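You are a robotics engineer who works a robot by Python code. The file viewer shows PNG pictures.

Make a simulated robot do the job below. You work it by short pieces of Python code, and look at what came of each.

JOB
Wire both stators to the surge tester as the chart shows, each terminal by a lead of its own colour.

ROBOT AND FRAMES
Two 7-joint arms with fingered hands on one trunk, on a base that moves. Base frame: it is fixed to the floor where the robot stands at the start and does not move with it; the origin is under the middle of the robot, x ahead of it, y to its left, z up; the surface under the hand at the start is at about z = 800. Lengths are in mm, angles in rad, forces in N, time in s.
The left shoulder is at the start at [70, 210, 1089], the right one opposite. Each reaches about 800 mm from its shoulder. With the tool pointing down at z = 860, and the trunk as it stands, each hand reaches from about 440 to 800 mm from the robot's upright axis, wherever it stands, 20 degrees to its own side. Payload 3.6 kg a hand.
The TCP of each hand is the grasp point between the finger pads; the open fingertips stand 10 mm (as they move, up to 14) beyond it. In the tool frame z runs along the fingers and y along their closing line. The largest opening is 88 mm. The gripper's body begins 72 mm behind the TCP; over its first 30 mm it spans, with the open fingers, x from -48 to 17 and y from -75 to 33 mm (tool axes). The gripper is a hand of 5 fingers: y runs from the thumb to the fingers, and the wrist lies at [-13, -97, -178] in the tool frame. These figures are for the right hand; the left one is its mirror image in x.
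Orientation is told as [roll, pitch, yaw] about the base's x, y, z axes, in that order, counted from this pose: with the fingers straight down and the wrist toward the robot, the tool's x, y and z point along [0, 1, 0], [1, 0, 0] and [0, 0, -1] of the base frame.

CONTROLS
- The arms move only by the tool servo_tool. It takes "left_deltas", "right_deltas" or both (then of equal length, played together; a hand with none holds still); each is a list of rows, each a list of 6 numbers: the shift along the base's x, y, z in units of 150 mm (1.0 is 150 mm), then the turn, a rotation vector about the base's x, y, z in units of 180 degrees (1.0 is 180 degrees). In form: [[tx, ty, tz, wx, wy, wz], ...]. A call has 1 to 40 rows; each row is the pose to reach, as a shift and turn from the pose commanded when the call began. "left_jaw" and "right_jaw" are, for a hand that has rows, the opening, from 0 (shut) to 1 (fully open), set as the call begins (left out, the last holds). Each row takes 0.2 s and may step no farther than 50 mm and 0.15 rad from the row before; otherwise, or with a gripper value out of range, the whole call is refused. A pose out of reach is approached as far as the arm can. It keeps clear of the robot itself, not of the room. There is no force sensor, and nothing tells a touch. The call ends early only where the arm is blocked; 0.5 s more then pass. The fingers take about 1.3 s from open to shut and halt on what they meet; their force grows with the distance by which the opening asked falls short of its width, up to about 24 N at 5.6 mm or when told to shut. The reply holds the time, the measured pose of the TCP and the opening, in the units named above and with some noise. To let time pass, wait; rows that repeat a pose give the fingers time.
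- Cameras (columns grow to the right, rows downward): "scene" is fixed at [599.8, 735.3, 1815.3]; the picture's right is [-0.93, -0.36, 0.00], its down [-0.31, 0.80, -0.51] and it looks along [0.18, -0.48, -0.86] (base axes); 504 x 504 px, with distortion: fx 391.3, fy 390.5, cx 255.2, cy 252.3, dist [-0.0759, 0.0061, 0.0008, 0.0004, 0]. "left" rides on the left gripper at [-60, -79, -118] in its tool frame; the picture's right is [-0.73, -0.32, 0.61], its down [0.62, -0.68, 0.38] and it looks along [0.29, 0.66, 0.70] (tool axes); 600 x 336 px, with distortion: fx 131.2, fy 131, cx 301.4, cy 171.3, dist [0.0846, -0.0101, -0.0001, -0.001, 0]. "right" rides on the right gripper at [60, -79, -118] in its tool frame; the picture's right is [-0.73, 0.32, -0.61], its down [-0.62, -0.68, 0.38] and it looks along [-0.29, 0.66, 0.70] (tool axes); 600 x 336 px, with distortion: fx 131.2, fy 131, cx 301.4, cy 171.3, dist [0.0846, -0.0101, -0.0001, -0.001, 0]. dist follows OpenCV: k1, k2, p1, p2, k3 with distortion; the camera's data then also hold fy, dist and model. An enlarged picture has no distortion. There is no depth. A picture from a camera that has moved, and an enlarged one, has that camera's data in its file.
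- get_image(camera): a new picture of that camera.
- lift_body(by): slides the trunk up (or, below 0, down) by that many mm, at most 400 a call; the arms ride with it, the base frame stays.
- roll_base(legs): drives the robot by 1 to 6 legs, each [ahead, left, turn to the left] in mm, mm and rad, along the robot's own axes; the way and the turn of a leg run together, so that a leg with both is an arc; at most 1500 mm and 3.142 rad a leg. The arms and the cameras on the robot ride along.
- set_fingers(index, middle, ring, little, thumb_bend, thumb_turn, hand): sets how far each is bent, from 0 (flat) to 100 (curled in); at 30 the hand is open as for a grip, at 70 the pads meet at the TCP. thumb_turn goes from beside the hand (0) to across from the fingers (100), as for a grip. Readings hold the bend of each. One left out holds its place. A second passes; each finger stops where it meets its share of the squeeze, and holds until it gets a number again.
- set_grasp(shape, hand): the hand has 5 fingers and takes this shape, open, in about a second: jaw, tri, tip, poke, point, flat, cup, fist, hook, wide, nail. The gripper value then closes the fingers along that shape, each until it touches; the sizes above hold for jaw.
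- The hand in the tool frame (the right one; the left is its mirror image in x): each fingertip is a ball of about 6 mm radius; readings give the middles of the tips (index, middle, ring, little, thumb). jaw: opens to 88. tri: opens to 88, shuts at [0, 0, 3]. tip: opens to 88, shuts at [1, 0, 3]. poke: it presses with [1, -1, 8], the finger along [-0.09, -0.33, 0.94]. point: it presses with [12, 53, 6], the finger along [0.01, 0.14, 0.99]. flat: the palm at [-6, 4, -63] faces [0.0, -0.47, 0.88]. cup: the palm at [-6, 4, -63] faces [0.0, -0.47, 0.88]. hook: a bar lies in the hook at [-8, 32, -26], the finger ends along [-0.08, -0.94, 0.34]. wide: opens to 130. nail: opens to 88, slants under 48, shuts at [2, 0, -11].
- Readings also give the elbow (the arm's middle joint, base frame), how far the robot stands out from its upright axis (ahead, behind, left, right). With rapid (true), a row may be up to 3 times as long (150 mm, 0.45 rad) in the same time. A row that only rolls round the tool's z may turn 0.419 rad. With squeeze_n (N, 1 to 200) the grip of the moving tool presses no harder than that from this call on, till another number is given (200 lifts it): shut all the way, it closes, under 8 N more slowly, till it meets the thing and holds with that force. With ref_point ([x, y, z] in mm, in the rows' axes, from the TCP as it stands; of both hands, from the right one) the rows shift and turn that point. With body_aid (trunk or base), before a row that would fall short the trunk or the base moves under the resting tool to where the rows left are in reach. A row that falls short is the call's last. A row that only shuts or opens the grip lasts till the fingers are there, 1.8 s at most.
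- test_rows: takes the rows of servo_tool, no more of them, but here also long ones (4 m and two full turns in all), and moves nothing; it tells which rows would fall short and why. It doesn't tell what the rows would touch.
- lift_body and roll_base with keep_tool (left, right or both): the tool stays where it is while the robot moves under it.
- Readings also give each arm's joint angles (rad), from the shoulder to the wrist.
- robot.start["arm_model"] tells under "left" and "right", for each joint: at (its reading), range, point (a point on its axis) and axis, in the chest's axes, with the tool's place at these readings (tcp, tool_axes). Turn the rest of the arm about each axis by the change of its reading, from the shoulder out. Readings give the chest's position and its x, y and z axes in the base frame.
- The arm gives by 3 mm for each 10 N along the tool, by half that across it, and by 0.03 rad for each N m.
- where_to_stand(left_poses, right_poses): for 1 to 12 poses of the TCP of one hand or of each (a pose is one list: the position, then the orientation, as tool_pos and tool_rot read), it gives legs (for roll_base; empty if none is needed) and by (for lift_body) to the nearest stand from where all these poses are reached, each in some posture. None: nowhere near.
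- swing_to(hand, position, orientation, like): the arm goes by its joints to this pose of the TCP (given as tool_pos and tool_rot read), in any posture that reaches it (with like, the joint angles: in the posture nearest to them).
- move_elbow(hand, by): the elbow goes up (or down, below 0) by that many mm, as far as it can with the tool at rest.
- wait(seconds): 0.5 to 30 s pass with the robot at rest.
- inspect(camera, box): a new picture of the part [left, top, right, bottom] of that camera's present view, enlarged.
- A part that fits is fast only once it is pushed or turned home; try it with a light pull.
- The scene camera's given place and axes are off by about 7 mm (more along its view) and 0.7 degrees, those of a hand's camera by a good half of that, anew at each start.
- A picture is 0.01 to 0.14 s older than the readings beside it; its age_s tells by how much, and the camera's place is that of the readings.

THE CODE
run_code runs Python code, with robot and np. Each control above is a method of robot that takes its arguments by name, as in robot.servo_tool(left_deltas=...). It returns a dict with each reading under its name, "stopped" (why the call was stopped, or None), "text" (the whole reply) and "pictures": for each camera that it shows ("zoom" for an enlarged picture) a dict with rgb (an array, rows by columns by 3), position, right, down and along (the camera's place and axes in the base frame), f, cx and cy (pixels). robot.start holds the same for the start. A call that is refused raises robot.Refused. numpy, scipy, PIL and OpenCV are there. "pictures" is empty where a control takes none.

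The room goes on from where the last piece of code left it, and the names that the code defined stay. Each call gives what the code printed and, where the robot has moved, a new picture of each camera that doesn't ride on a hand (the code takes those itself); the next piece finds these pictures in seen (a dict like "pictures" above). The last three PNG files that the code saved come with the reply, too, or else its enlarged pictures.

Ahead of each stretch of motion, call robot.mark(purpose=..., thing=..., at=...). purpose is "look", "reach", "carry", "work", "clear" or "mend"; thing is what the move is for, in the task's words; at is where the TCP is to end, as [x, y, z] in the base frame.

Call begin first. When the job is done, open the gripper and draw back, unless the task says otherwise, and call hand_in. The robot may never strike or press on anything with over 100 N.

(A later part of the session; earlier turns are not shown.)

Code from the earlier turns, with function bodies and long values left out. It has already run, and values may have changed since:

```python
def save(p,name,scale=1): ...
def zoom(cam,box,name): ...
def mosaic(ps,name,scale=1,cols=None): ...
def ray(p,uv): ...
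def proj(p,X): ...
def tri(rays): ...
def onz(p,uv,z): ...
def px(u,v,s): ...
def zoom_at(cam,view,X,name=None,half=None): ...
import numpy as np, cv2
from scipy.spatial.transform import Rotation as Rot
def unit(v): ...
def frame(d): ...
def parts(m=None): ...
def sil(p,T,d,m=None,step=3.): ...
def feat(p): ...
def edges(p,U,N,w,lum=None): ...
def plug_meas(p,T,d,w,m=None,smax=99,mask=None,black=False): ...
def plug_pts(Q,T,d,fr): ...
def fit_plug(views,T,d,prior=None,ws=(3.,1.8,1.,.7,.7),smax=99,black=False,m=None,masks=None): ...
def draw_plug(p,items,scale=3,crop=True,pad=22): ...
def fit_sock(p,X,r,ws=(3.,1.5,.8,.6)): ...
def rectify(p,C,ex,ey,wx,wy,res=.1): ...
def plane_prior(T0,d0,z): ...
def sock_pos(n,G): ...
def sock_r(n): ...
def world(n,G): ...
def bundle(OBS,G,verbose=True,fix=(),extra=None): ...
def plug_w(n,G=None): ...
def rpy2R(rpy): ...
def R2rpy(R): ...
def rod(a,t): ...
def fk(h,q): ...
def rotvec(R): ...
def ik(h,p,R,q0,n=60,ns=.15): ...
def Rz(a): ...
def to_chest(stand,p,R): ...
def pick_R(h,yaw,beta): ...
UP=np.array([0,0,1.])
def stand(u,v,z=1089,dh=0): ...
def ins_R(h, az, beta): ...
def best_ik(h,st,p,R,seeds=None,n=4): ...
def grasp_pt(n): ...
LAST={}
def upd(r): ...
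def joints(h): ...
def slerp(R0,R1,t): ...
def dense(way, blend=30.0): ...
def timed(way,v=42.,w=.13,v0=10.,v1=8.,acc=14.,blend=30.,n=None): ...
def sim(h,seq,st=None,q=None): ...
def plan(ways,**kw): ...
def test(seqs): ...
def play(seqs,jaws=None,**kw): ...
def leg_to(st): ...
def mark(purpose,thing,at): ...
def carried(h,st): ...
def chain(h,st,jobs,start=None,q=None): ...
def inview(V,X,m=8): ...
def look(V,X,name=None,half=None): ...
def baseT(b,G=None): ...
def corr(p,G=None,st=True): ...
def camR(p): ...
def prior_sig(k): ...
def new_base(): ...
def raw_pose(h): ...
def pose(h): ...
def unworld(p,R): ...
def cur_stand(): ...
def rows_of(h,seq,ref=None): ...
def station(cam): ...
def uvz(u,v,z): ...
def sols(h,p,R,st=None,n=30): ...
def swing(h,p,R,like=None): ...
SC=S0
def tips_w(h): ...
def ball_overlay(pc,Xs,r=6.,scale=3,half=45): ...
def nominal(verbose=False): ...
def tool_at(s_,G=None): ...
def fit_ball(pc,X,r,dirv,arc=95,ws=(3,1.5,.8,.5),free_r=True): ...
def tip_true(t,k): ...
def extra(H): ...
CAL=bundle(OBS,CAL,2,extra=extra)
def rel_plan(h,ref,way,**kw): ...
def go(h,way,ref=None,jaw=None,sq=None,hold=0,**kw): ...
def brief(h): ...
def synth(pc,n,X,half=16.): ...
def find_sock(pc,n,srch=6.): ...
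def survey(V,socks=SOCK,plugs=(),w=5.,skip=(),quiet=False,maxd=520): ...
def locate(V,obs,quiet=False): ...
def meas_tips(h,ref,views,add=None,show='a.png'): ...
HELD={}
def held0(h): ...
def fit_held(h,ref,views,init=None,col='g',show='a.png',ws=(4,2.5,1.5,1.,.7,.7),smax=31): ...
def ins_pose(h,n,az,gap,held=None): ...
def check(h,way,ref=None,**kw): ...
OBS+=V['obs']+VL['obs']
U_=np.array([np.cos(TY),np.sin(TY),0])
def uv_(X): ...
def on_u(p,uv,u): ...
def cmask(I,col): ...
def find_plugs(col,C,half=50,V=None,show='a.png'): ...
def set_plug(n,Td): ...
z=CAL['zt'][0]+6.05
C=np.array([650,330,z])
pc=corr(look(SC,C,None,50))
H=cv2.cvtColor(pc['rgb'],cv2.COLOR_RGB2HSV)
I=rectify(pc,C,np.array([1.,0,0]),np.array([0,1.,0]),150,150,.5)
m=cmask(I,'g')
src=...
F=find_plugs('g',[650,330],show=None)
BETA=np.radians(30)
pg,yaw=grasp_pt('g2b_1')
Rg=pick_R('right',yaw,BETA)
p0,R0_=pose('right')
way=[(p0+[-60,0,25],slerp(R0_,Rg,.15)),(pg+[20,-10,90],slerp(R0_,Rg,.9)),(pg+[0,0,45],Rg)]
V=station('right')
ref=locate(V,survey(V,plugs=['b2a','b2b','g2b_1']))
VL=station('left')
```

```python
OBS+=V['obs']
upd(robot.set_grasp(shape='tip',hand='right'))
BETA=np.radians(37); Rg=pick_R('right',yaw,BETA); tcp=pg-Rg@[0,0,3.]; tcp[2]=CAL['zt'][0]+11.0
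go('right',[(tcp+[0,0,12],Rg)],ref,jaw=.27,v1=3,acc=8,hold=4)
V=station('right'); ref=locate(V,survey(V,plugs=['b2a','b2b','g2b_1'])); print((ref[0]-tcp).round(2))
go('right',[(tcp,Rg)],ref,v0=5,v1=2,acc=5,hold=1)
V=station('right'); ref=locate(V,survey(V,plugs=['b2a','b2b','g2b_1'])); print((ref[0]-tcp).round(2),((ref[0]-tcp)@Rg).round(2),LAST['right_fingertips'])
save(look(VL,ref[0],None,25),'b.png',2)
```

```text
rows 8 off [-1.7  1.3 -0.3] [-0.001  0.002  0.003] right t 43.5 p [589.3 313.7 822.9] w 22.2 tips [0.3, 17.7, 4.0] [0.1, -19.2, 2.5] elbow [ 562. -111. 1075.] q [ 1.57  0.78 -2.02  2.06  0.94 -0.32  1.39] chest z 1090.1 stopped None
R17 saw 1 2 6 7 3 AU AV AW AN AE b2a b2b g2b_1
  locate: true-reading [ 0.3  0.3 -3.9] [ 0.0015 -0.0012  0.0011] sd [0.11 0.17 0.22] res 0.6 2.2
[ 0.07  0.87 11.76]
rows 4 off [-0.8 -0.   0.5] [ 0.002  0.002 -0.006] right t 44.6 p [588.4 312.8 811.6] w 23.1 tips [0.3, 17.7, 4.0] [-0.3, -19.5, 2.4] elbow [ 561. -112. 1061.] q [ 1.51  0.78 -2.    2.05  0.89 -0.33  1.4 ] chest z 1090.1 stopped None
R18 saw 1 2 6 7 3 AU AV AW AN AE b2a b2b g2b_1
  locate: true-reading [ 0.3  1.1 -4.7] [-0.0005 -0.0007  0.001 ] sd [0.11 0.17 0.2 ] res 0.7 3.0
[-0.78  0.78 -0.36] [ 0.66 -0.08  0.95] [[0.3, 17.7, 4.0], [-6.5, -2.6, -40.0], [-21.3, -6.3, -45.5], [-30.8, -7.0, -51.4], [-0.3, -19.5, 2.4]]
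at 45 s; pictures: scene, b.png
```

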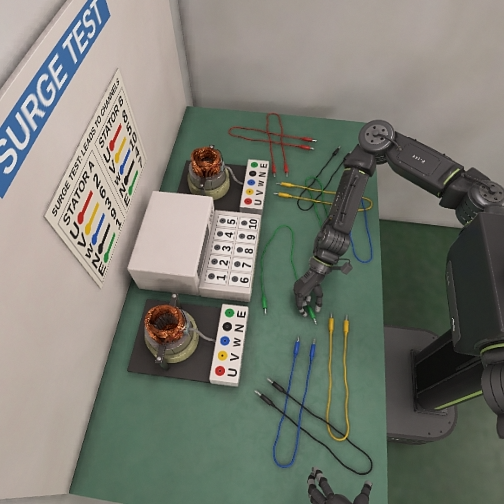

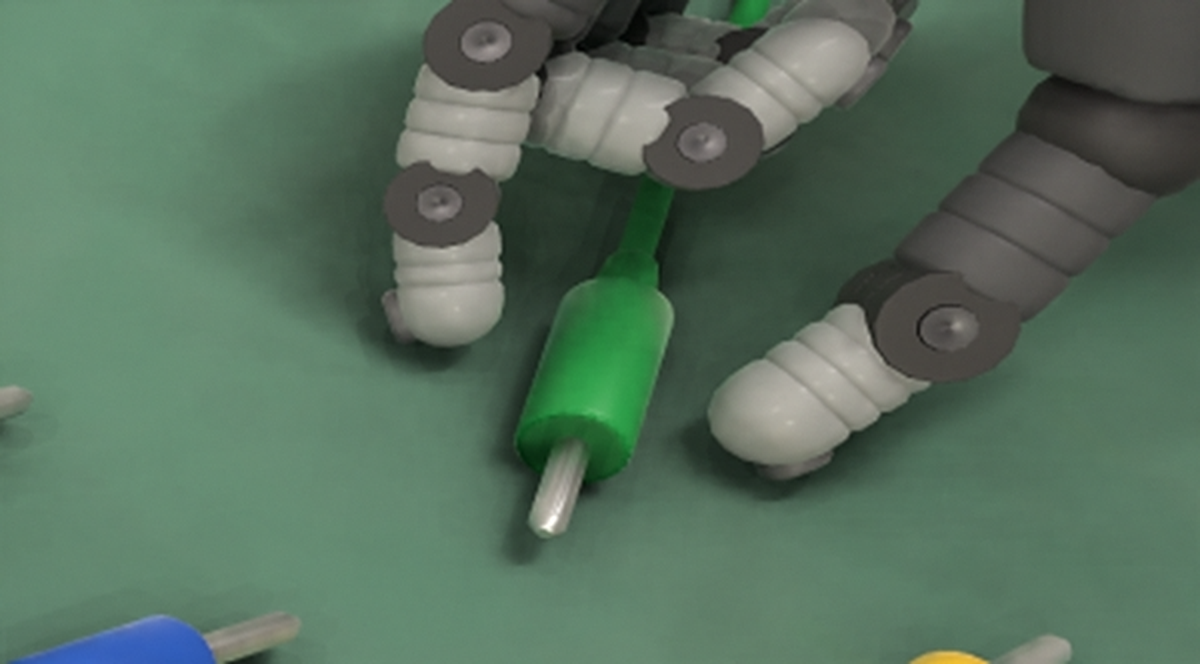

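```python
OBS+=V['obs']
go('right',[pose('right')],jaw=0.,sq=7)
print(LAST['right_fingertips'],LAST['right_bend'])
V=station('right'); ref=locate(V,survey(V,plugs=['b2a','b2b'])); print('tcp above table',ref[0][2]-CAL['zt'][0],LAST['right_fingertips'],LAST['right_gripper_width'],LAST['time_s'])
HELD.pop('right',None); T,d=fit_held('right',ref,[SC,VL,V])
save(look(VL,ref[0],None,25),'b.png',2); save(look(SC,ref[0],None,22),'c.png',2)
```

```text
rows 1 off [ 0.2 -0.3  0.2] [-0. -0. -0.] right t 45.4 p [588.6 312.5 811.8] w 5.3 tips [0.6, 9.1, 4.0] [0.1, -11.5, 2.7] elbow [ 561. -112. 1061.] q [ 1.51  0.78 -2.    2.05  0.89 -0.33  1.4 ] chest z 1090.1 stopped None
[[0.6, 9.1, 4.0], [-6.5, -2.6, -40.0], [-21.3, -6.3, -45.5], [-30.8, -7.0, -51.4], [0.1, -11.5, 2.7]] [64.0, 93.0, 95.0, 96.0, 65.0, 100.0]
R19 saw 1 2 6 7 3 AU AV AW AN AE b2a b2b
  locate: true-reading [ 0.4  1.1 -5. ] [-0.0008 -0.0005  0.0002] sd [0.12 0.19 0.2 ] res 0.6 1.1
tcp above table 10.596558456504454 [[0.6, 9.1, 4.0], [-6.5, -2.6, -40.0], [-21.3, -6.3, -45.5], [-30.8, -7.0, -51.4], [0.1, -11.5, 2.7]] 5.3 45.4
  held: tip [27.2 -0.8 26.4] beta 37.6 skew 0.8 s 35.8 centre [-1.2 -1.3  4.5] [(0.27, 59, 68), (0.27, 49, 57), (0.37, 48, 68)]
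at 45 s; pictures: scene, b.png, c.png
```

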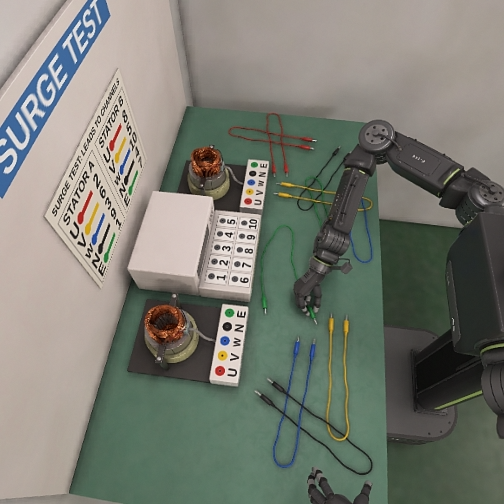

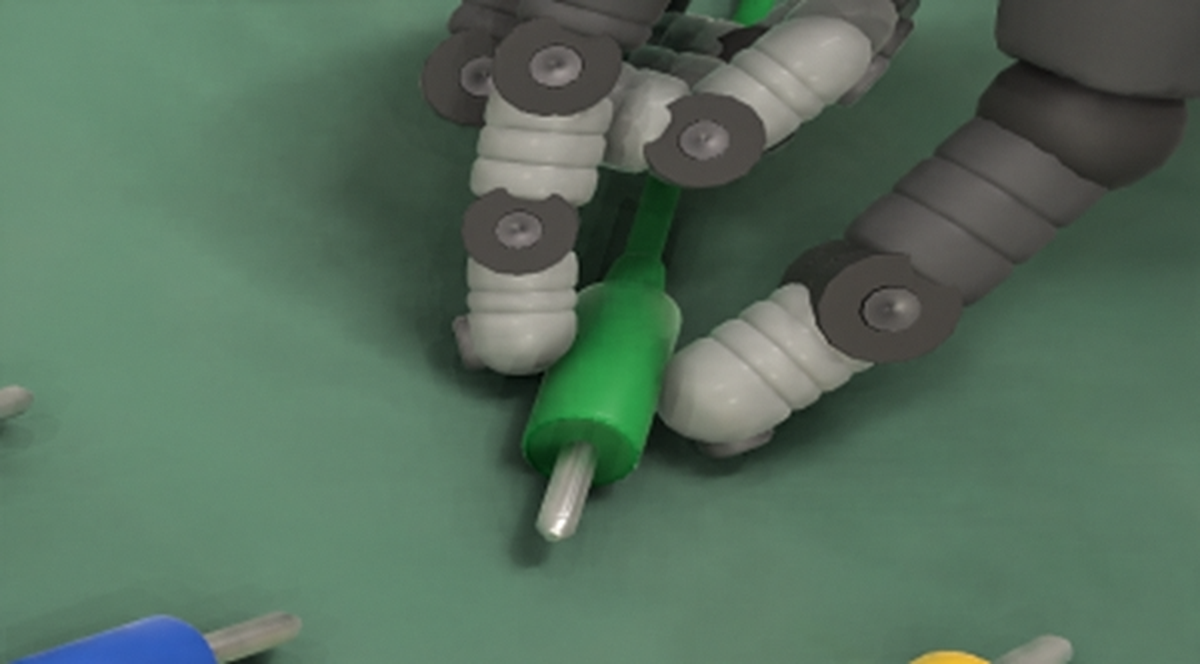

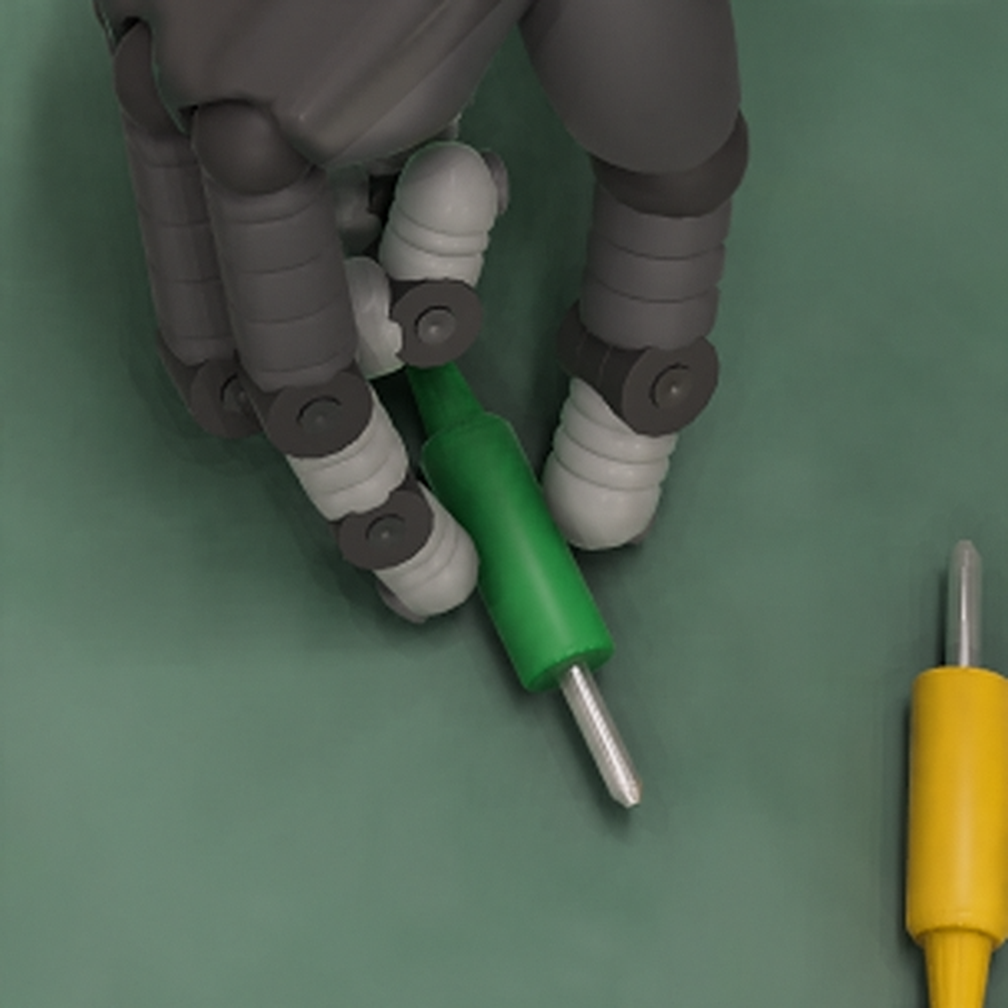

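```python
mark('carry','green lead, first plug to channel 1',sock_pos('1',CAL)+[0,0,20])
pi_,Ri=ins_pose('right','1',10,10)
way=[(ref[0]+[0,0,25],ref[1]),(ref[0]+[50,0,70],slerp(ref[1],Ri,.35)),(pi_+[-150,0,5],slerp(ref[1],Ri,.8))]
if check('right',way,ref,v=30,w=.1,v0=4,acc=6):
    go('right',way,ref,v=30,w=.1,v0=4,acc=6,v1=4); print(LAST['right_fingertips'])
    V=station('right'); ref=locate(V,survey(V)); print(LAST['time_s'],LAST['right_gripper_width'])
    save(look(V,ref[0],None,50),'b.png',2); save(look(VL,ref[0],None,50),'c.png',2)
    T,d=fit_held('right',ref,[SC,VL,V])
```

```text
21 {'err': 0.0, 'margin': 0.45, 'end': 0.63, 'elbow_min': 1065, 'q': [1.74, 0.67, -1.93, 1.86, 1.08, -0.35, -0.13]} every row is in reach
rows 21 off [ 1.7 -0.1 -2.6] [-0.002 -0.003  0.001] right t 50.1 p [720.9 332.3 912.2] w 5.5 tips [2.6, 7.5, 4.3] [0.7, -11.9, 1.8] elbow [ 562.  -52. 1190.] q [ 2.02  0.55 -2.28  1.87  0.62 -0.15  0.54] chest z 1086.4 stopped None
[[2.6, 7.5, 4.3], [-7.0, -1.9, -49.3], [-21.0, -4.7, -55.2], [-31.5, -5.8, -60.3], [0.7, -11.9, 1.8]]
R20 saw 1 6 2 7 AU AV AW AN
  locate: true-reading [ 1.6  0.6 -3.2] [ 0.0002 -0.0004  0.0012] sd [0.23 0.12 0.22] res 0.2 0.7
50.1 5.5
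  held: tip [29.7 -2.4 23.8] beta 29.6 skew -2.5 s 36.2 centre [-1.7 -0.9  5.9] [(0.77, 18, 26), (0.71, 38, 58), (0.16, 61, 70)]
at 50 s; pictures: scene, b.png, c.png
```

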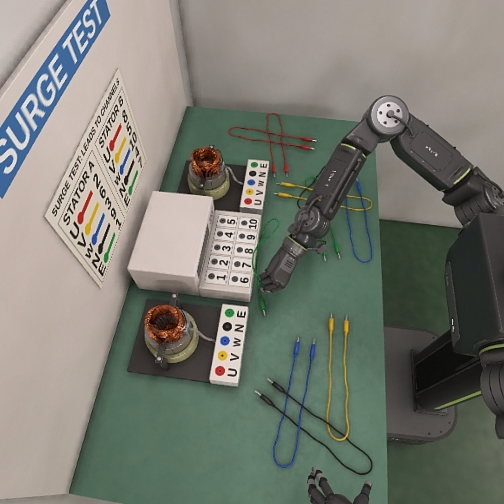

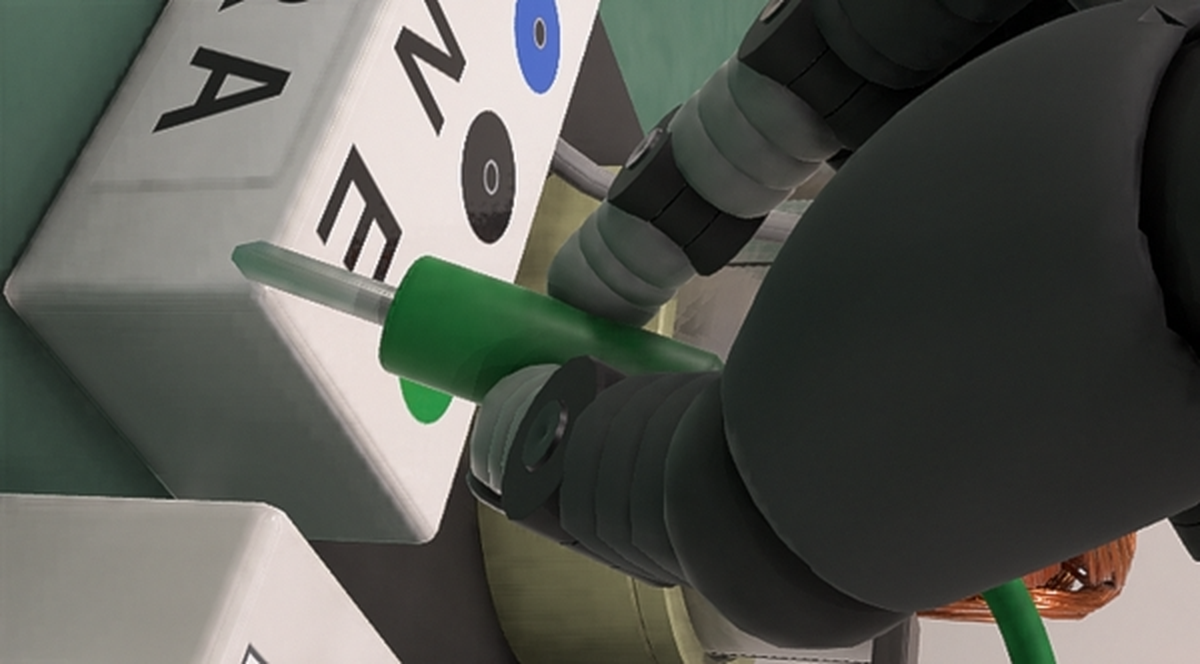

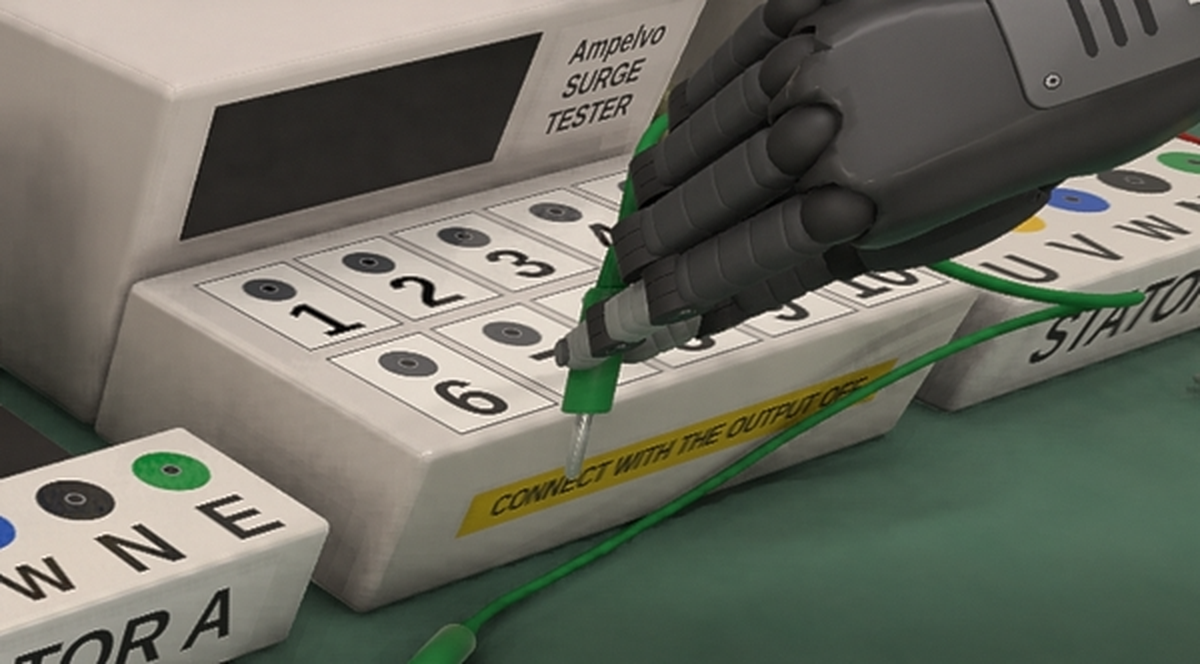

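```python
VL=station('left'); locate(VL,survey(VL,maxd=700,plugs=['b2a','b2b','y2a']))
T,d=fit_held('right',ref,[VL,V],ws=(2,1.5,1,.7,.7)); save(look(SC,ref[0],None,30),'c.png',2); save(look(VL,ref[0],None,22),'b.png',2)
```

```text
L21 saw 1 2 3 4 6 7 AV AW AN AE AU b2a b2b y2a
  locate: true-reading [-1.9  1.9  1.2] [-0.0002  0.0007 -0.0009] sd [0.58 0.42 0.55] res 0.3 0.7
  held: tip [29.7 -2.3 24. ] beta 30.1 skew -2.2 s 36.3 centre [-1.7 -0.9  5.9] [(0.51, 37, 55), (0.28, 61, 70)]
at 50 s; pictures: a.png, c.png, b.png
```

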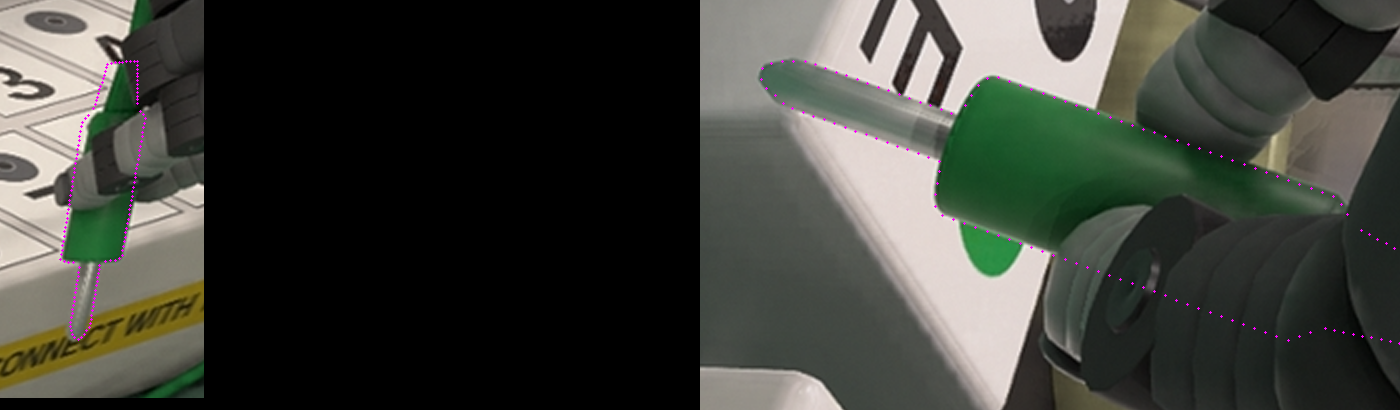

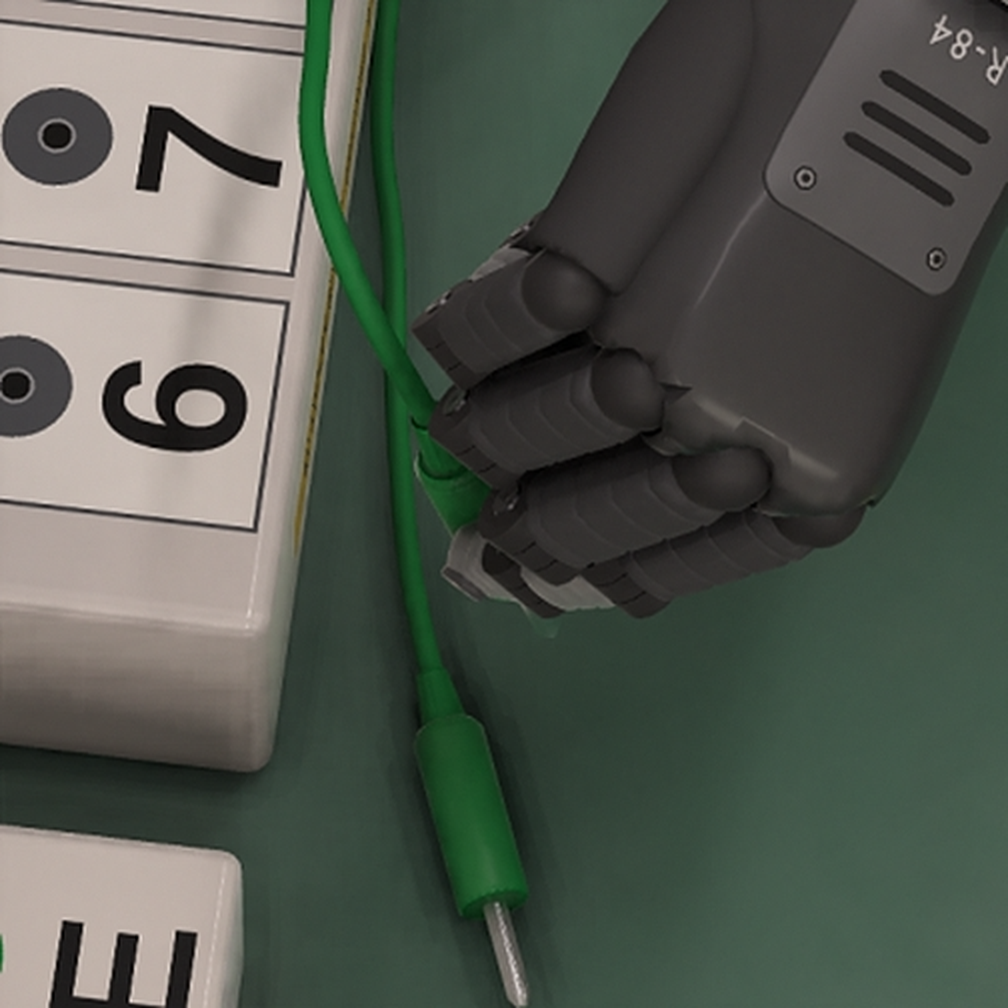

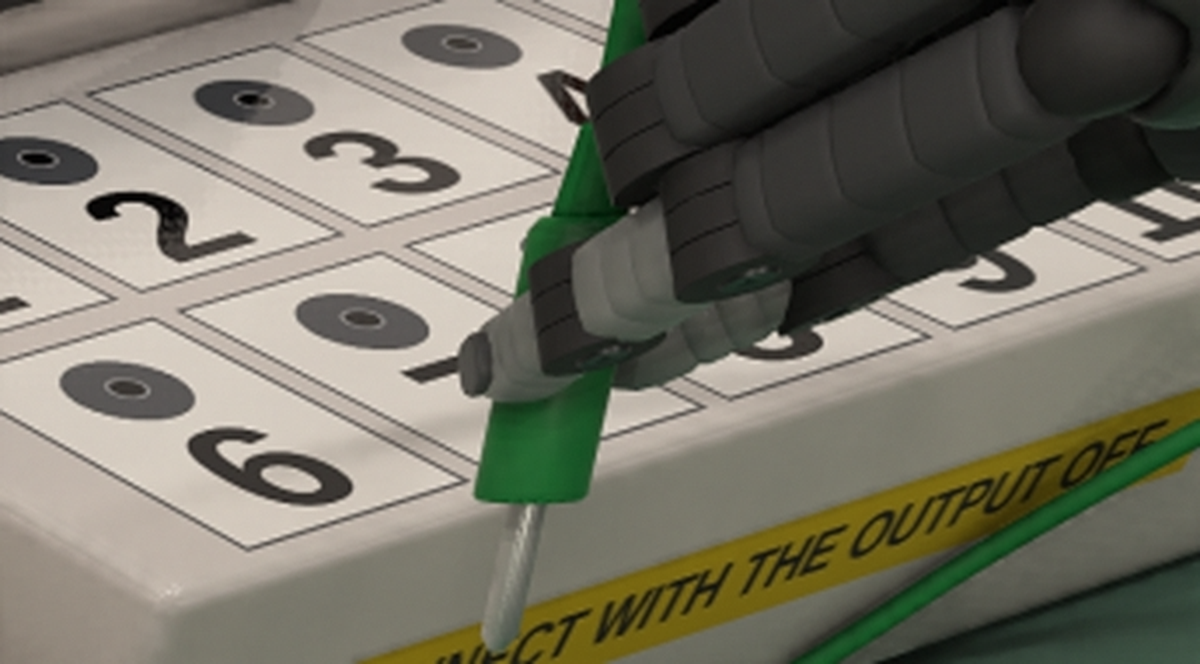

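```python
pi_,Ri=ins_pose('right','1',-3,4.5)
way=[(pi_+[-25,-6,12],Ri),(pi_,Ri)]
if check('right',way,ref):
    go('right',way,ref,v0=14,v1=4,acc=16,blend=20); print(LAST['right_fingertips'])
    V=station('right'); ref=locate(V,survey(V)); print(LAST['time_s'],LAST['right_gripper_width'])
    VL=station('left'); locate(VL,survey(VL,maxd=700,plugs=['b2a','b2b','y2a']))
    save(look(V,ref[0],None,50),'b.png',2); save(look(VL,ref[0],None,40),'c.png',2)
    T,d=fit_held('right',ref,[VL,V]); print((T-sock_pos('1',CAL)).round(2),d.round(3))
```

```text
7 {'err': 0.0, 'margin': 0.31, 'end': 0.58, 'elbow_min': 1095, 'q': [1.64, 0.49, -1.98, 1.39, 0.31, -0.19, 0.27]} every row is in reach
rows 7 off [-0.8 -2.  -0.4] [0.002 0.004 0.001] right t 52.0 p [865.7 331.3 902.3] w 5.5 tips [2.6, 7.5, 4.3] [0.7, -11.9, 1.8] elbow [ 586.  -27. 1104.] q [ 1.68  0.5  -2.03  1.42  0.19 -0.2   0.43] chest z 1088.1 stopped None
[[2.6, 7.5, 4.3], [-7.0, -1.9, -49.3], [-21.0, -4.7, -55.2], [-31.5, -5.8, -60.3], [0.7, -11.9, 1.8]]
R22 saw 1 2 3 6 AU AV AW AN AE
  locate: true-reading [ 3.3  2.1 -4. ] [-0.0003  0.0014  0.0014] sd [0.08 0.05 0.05] res 0.2 0.4
52.0 5.5
L23 saw 1 2 3 4 5 6 7 8 9 10 AV AW AN AE AU b2a b2b y2a
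  locate: true-reading [-2.   1.8  0.9] [ 0.0005 -0.0002 -0.0007] sd [0.56 0.34 0.51] res 0.2 0.8
  held: tip [28.8 -1.9 25.4] beta 32.1 skew -1.8 s 36.3 centre [-2.  -0.7  6.1] [(0.49, 47, 59), (0.29, 56, 67)]
[2.3  0.26 3.37] [ 0.028  0.015 -0.999]
at 52 s; pictures: scene, b.png, c.png, a.png
```

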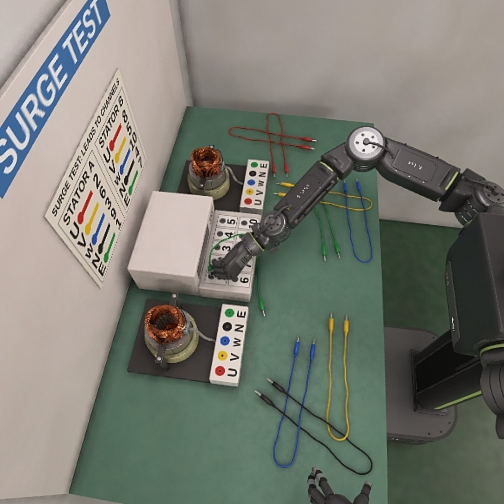

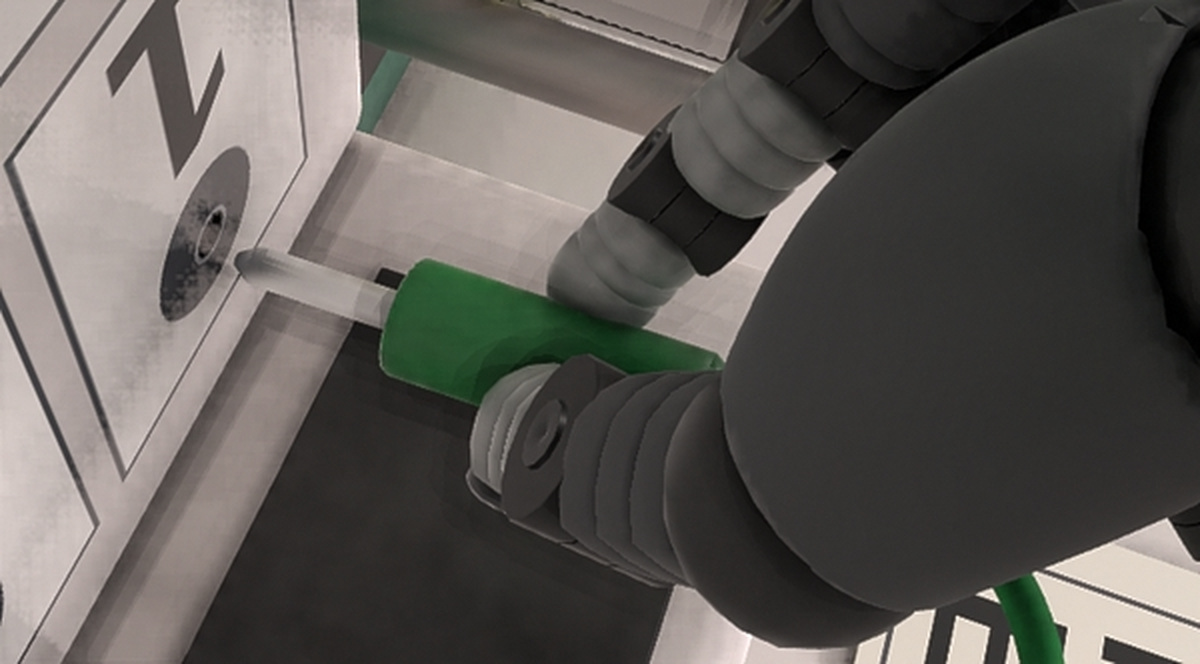

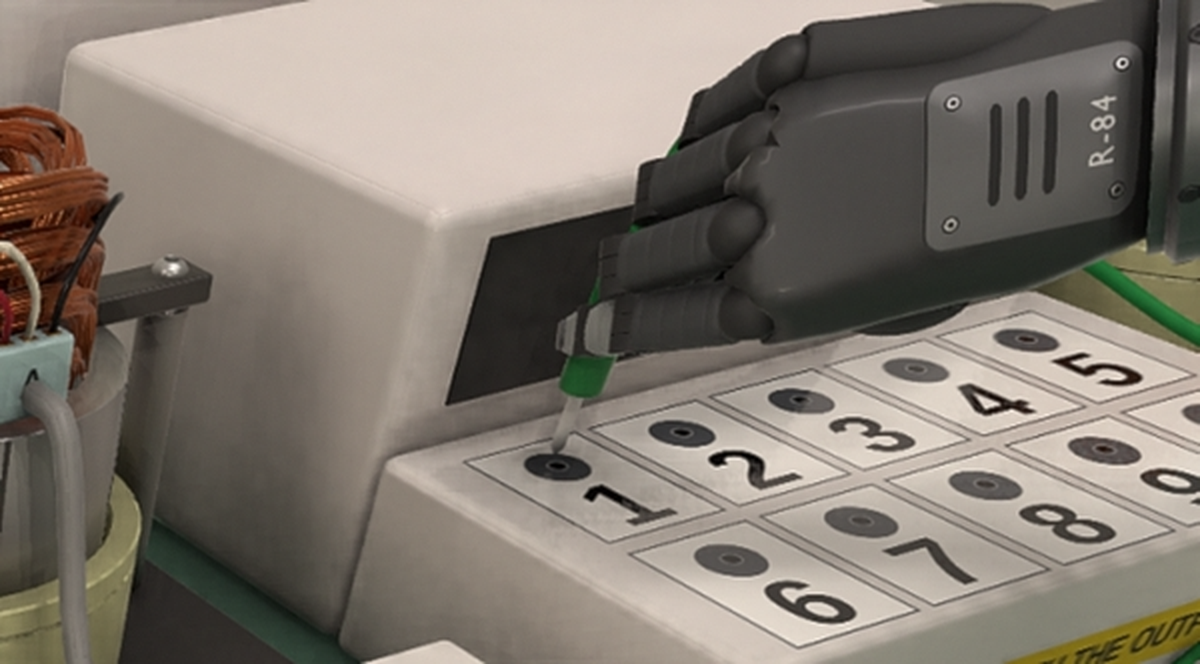

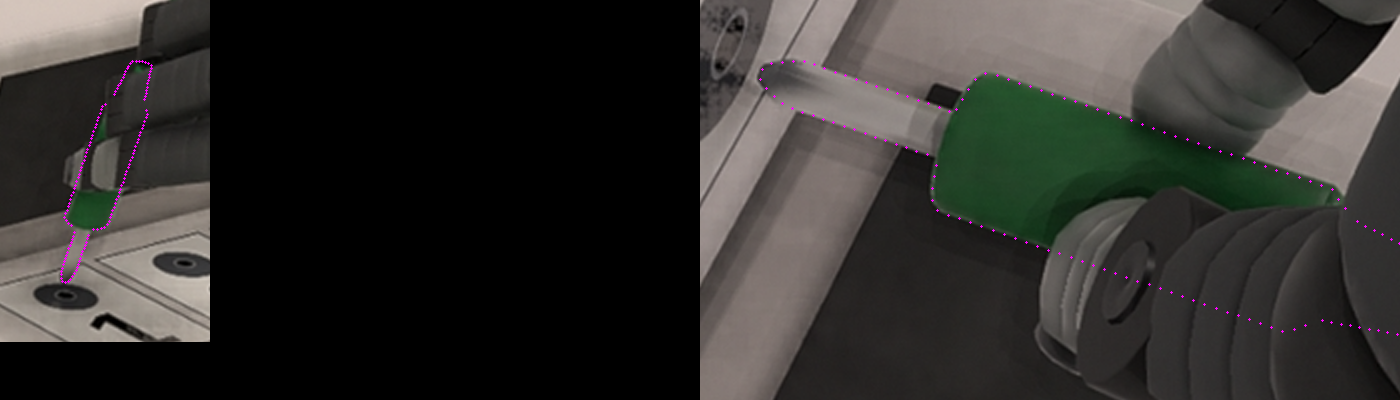

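```python
OBS+=V['obs']
def upright(h,n,ref,gap,dxy=(0,0)):
    Tt,dt=HELD[h]; d=ref[1]@dt; ax=np.cross(d,-UP); R=Rot.from_rotvec(ax).as_matrix()@ref[1]
    return sock_pos(n,CAL)+[dxy[0],dxy[1],gap]-R@Tt,R
mark('work','green plug into channel 1',upright('right','1',ref,-18)[0])
go('right',[upright('right','1',ref,1.5)],ref,v0=2,v1=2,acc=3,hold=1)
V=station('right'); ref=locate(V,survey(V)); VL=station('left'); locate(VL,survey(VL,maxd=700),True)
T,d=fit_held('right',ref,[VL,V],ws=(1.5,1,.7,.7)); print((T-sock_pos('1',CAL)).round(2),d.round(3))
save(look(V,T,None,35),'b.png',2); save(look(VL,T,None,20),'c.png',2)
```

```text
rows 4 off [1.9 2.5 1.8] [-0.003 -0.005  0.001] right t 52.8 p [866.4 334.1 902.4] w 5.5 tips [2.5, 6.7, 4.2] [0.7, -11.9, 1.8] elbow [ 589.  -22. 1115.] q [ 1.72  0.47 -2.09  1.41  0.24 -0.18  0.44] chest z 1088.1 stopped None
R24 saw 1 2 6 7 AU AV AW AN AE
  locate: true-reading [ 2.8  0.3 -4.3] [ 0.0003 -0.0003  0.0012] sd [0.08 0.07 0.07] res 0.3 0.5
L25 saw 1 2 3 4 5 6 7 8 9 10 AV AW AN AE AU
  held: tip [28.8 -1.8 25.5] beta 31.9 skew -1.9 s 36.4 centre [-2.1 -0.6  6.3] [(0.39, 40, 55), (0.36, 54, 67)]
[1.8  0.63 2.95] [ 0.004 -0.003 -1.   ]
at 53 s; pictures: scene, a.png, b.png, c.png
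```

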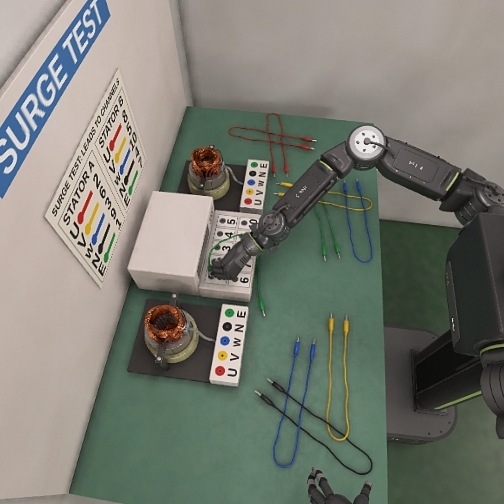

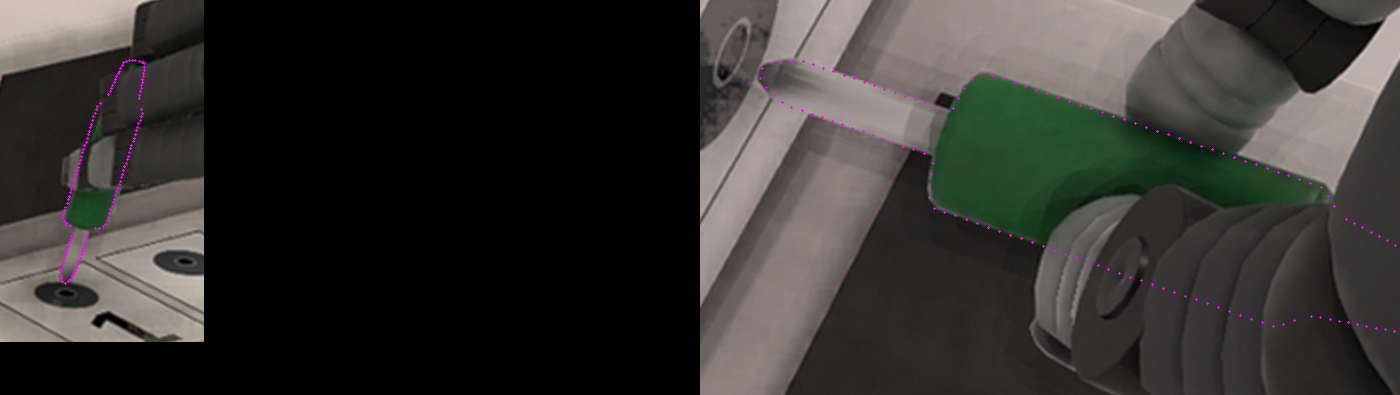

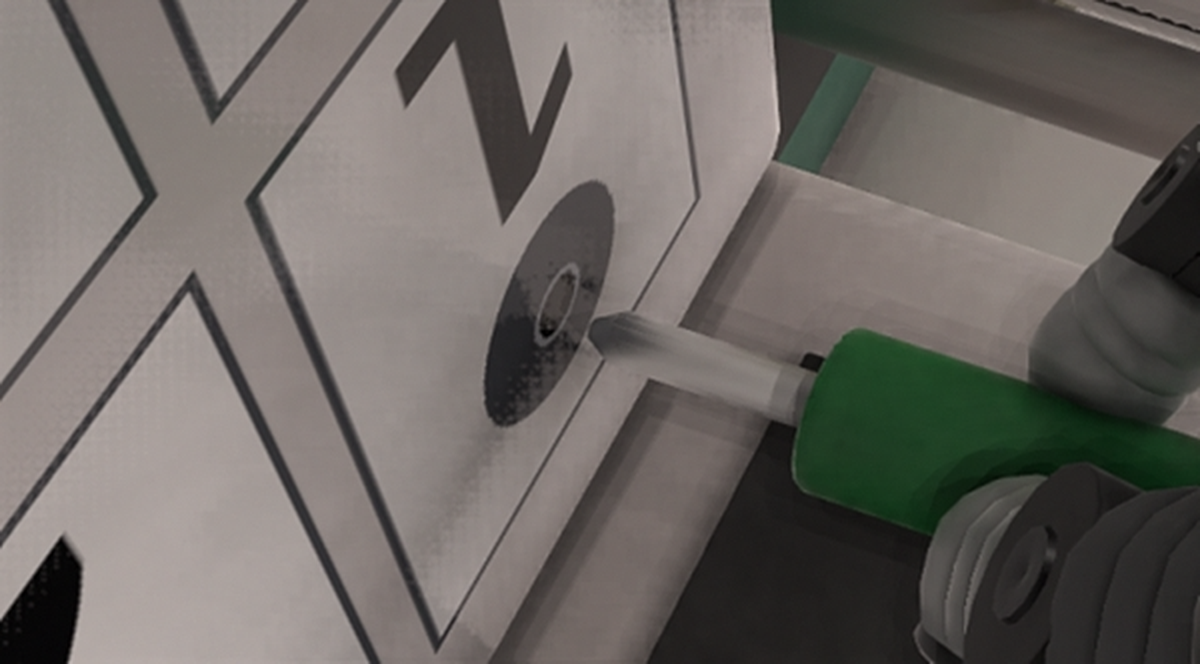

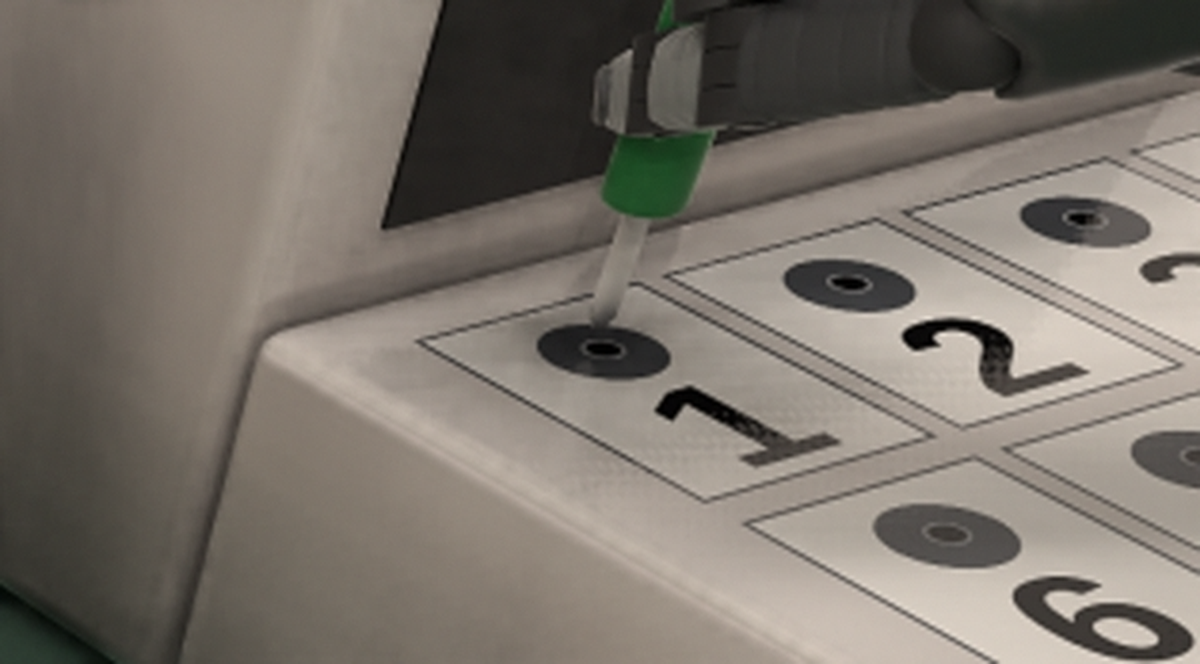

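```python
def remeasure(h,n,other,col='g',ws=(1.5,1,.7,.7),pics=True):
    global V,VO,ref
    V=station(h); ref=locate(V,survey(V,quiet=True)); VO=station(other); locate(VO,survey(VO,maxd=700,quiet=True),True)
    T,d=fit_held(h,ref,[VO,V],ws=ws,col=col); print('  tip-socket',(T-sock_pos(n,CAL)).round(2),'dir',d.round(3),'w',LAST[h+'_gripper_width'],'t',LAST['time_s'])
    if pics: save(look(V,sock_pos(n,CAL)+[0,0,12],None,45),'b.png',2); save(look(VO,sock_pos(n,CAL)+[0,0,12],None,24),'c.png',2)
    return T,d
a_,b_=upright('right','1',ref,2.),upright('right','1',ref,-1.5)
go('right',[a_,b_],ref,v0=2,v1=2,acc=1,blend=0,hold=1)
T,d=remeasure('right','1','left')
```

```text
rows 4 off [-0.6 -0.2 -0.3] [ 0.002  0.002 -0.003] right t 53.7 p [864.1 333.1 897.7] w 5.5 tips [2.5, 6.7, 4.2] [0.7, -11.9, 1.8] elbow [ 587.  -25. 1110.] q [ 1.7   0.48 -2.07  1.42  0.23 -0.18  0.43] chest z 1088.1 stopped None
  locate: true-reading [ 3.2  0.4 -3.1] [ 0.0013 -0.0013  0.0041] sd [0.14 0.06 0.06] res 0.2 0.3
  held: tip [28.4 -1.7 25.5] beta 33.7 skew -0.7 s 36.1 centre [-1.7 -1.3  5.5] [(0.49, 40, 59), (0.33, 49, 62)]
  tip-socket [-0.21  0.07 -0.2 ] dir [ 0.025  0.027 -0.999] w 5.5 t 53.7
at 54 s; pictures: scene, a.png, b.png, c.png
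```

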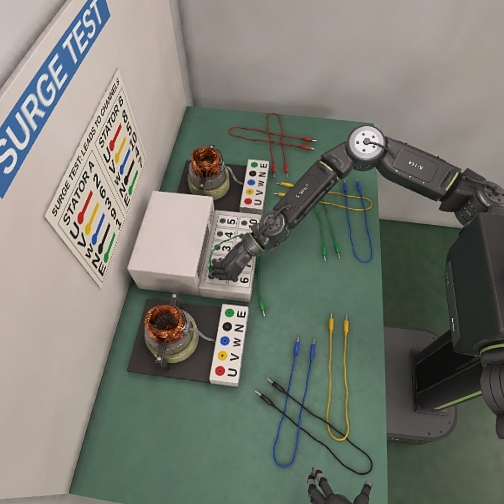

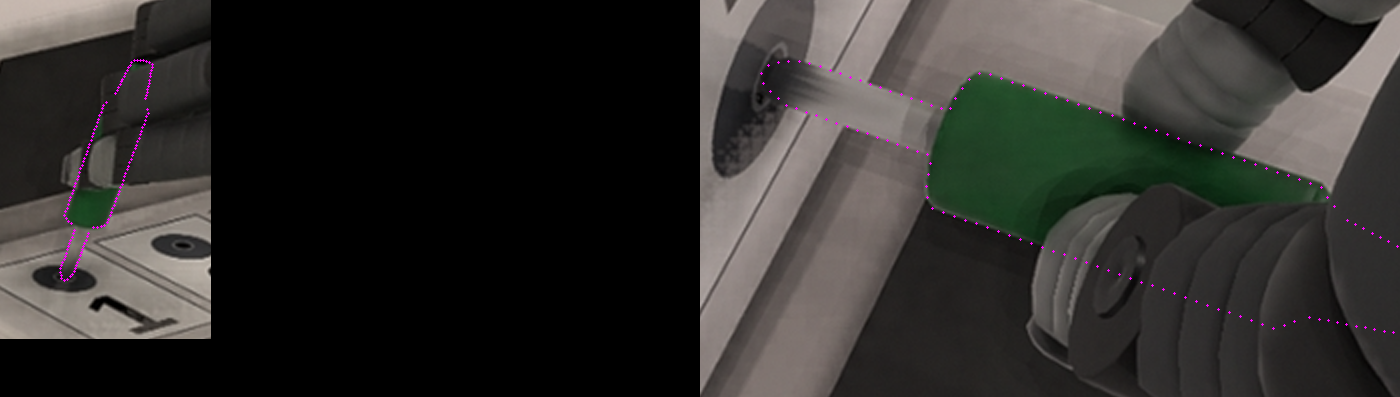

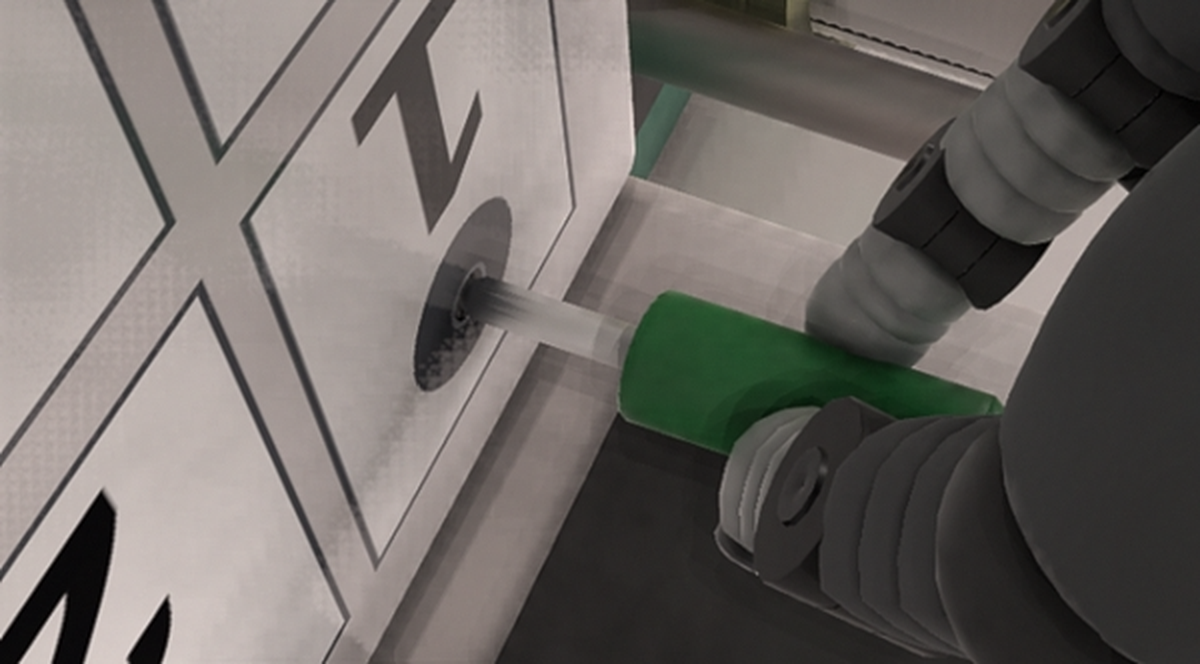

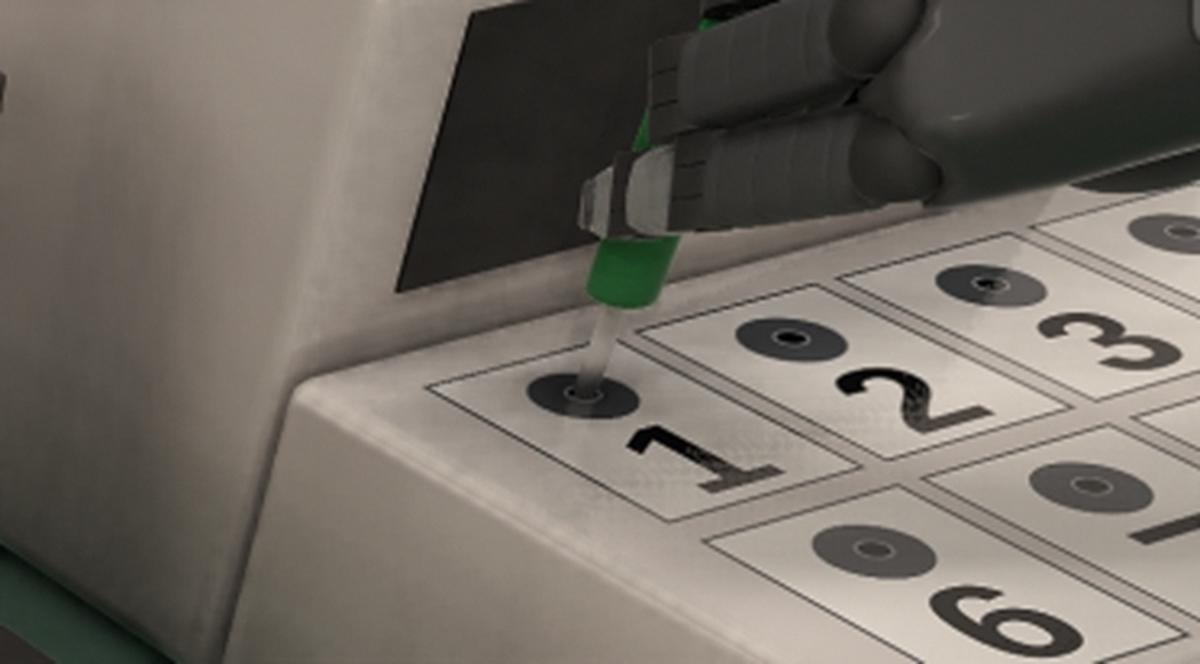

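```python
ZMIN=[-1e9]
def plug_meas(p,T,d,w,m=None,smax=99,mask=None,black=False):
    S,(a,b),_=sil(p,T,d,m); S=[s for s in S if s[1][0]<=smax and (T[2]-s[1][0]*d[2])>ZMIN[0]]
    Q=np.array([s[1] for s in S]); U=np.array([s[2] for s in S]); N=np.array([s[3] for s in S])
    lum=np.array([1.5 if (s[0]=='pin' or black) else .5 for s in S])
    o,g=edges(p,U,N,w,lum); ok=g>.03
    if mask is not None: ok&=mask(U)
    return Q[ok],(U+o[:,None]*N)[ok],N[ok],(a,b,d.copy()),np.minimum(g[ok]/.1,1)
go('right',[(ref[0]+[0.3,0.3,-9],ref[1])],ref,v=3.5,v0=3,v1=3,acc=1,hold=1)
ZMIN[0]=CAL['tester'][2]+1; T,d=remeasure('right','1','left',ws=(3,2,1.2,.7,.7)); print(LAST['right_fingertips'])
```

```text
rows 4 off [-1.8  0.4  0.7] [ 0.005 -0.003  0.002] right t 55.0 p [862.6 333.8 889.4] w 5.4 tips [1.6, 7.2, 4.1] [-1.0, -11.0, 2.6] elbow [ 585.  -22. 1105.] q [ 1.67  0.48 -2.05  1.41  0.21 -0.19  0.43] chest z 1088.2 stopped None
  locate: true-reading [ 3.   0.1 -3. ] [-0.0016 -0.0007  0.0012] sd [0.06 0.04 0.05] res 0.3 0.7
  held: tip [25.1 -2.2 25.6] beta 36.0 skew -1.3 s 33.7 centre [-2.1 -1.4  5.9] [(0.57, 34, 46), (0.61, 34, 49)]
  tip-socket [ 0.14  0.27 -5.68] dir [ 0.069  0.025 -0.997] w 5.4 t 55.0
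[[1.6, 7.2, 4.1], [-7.0, -1.9, -49.3], [-21.0, -4.7, -55.2], [-31.5, -5.8, -60.3], [-1.0, -11.0, 2.6]]
at 55 s; pictures: scene, a.png, b.png, c.png
```

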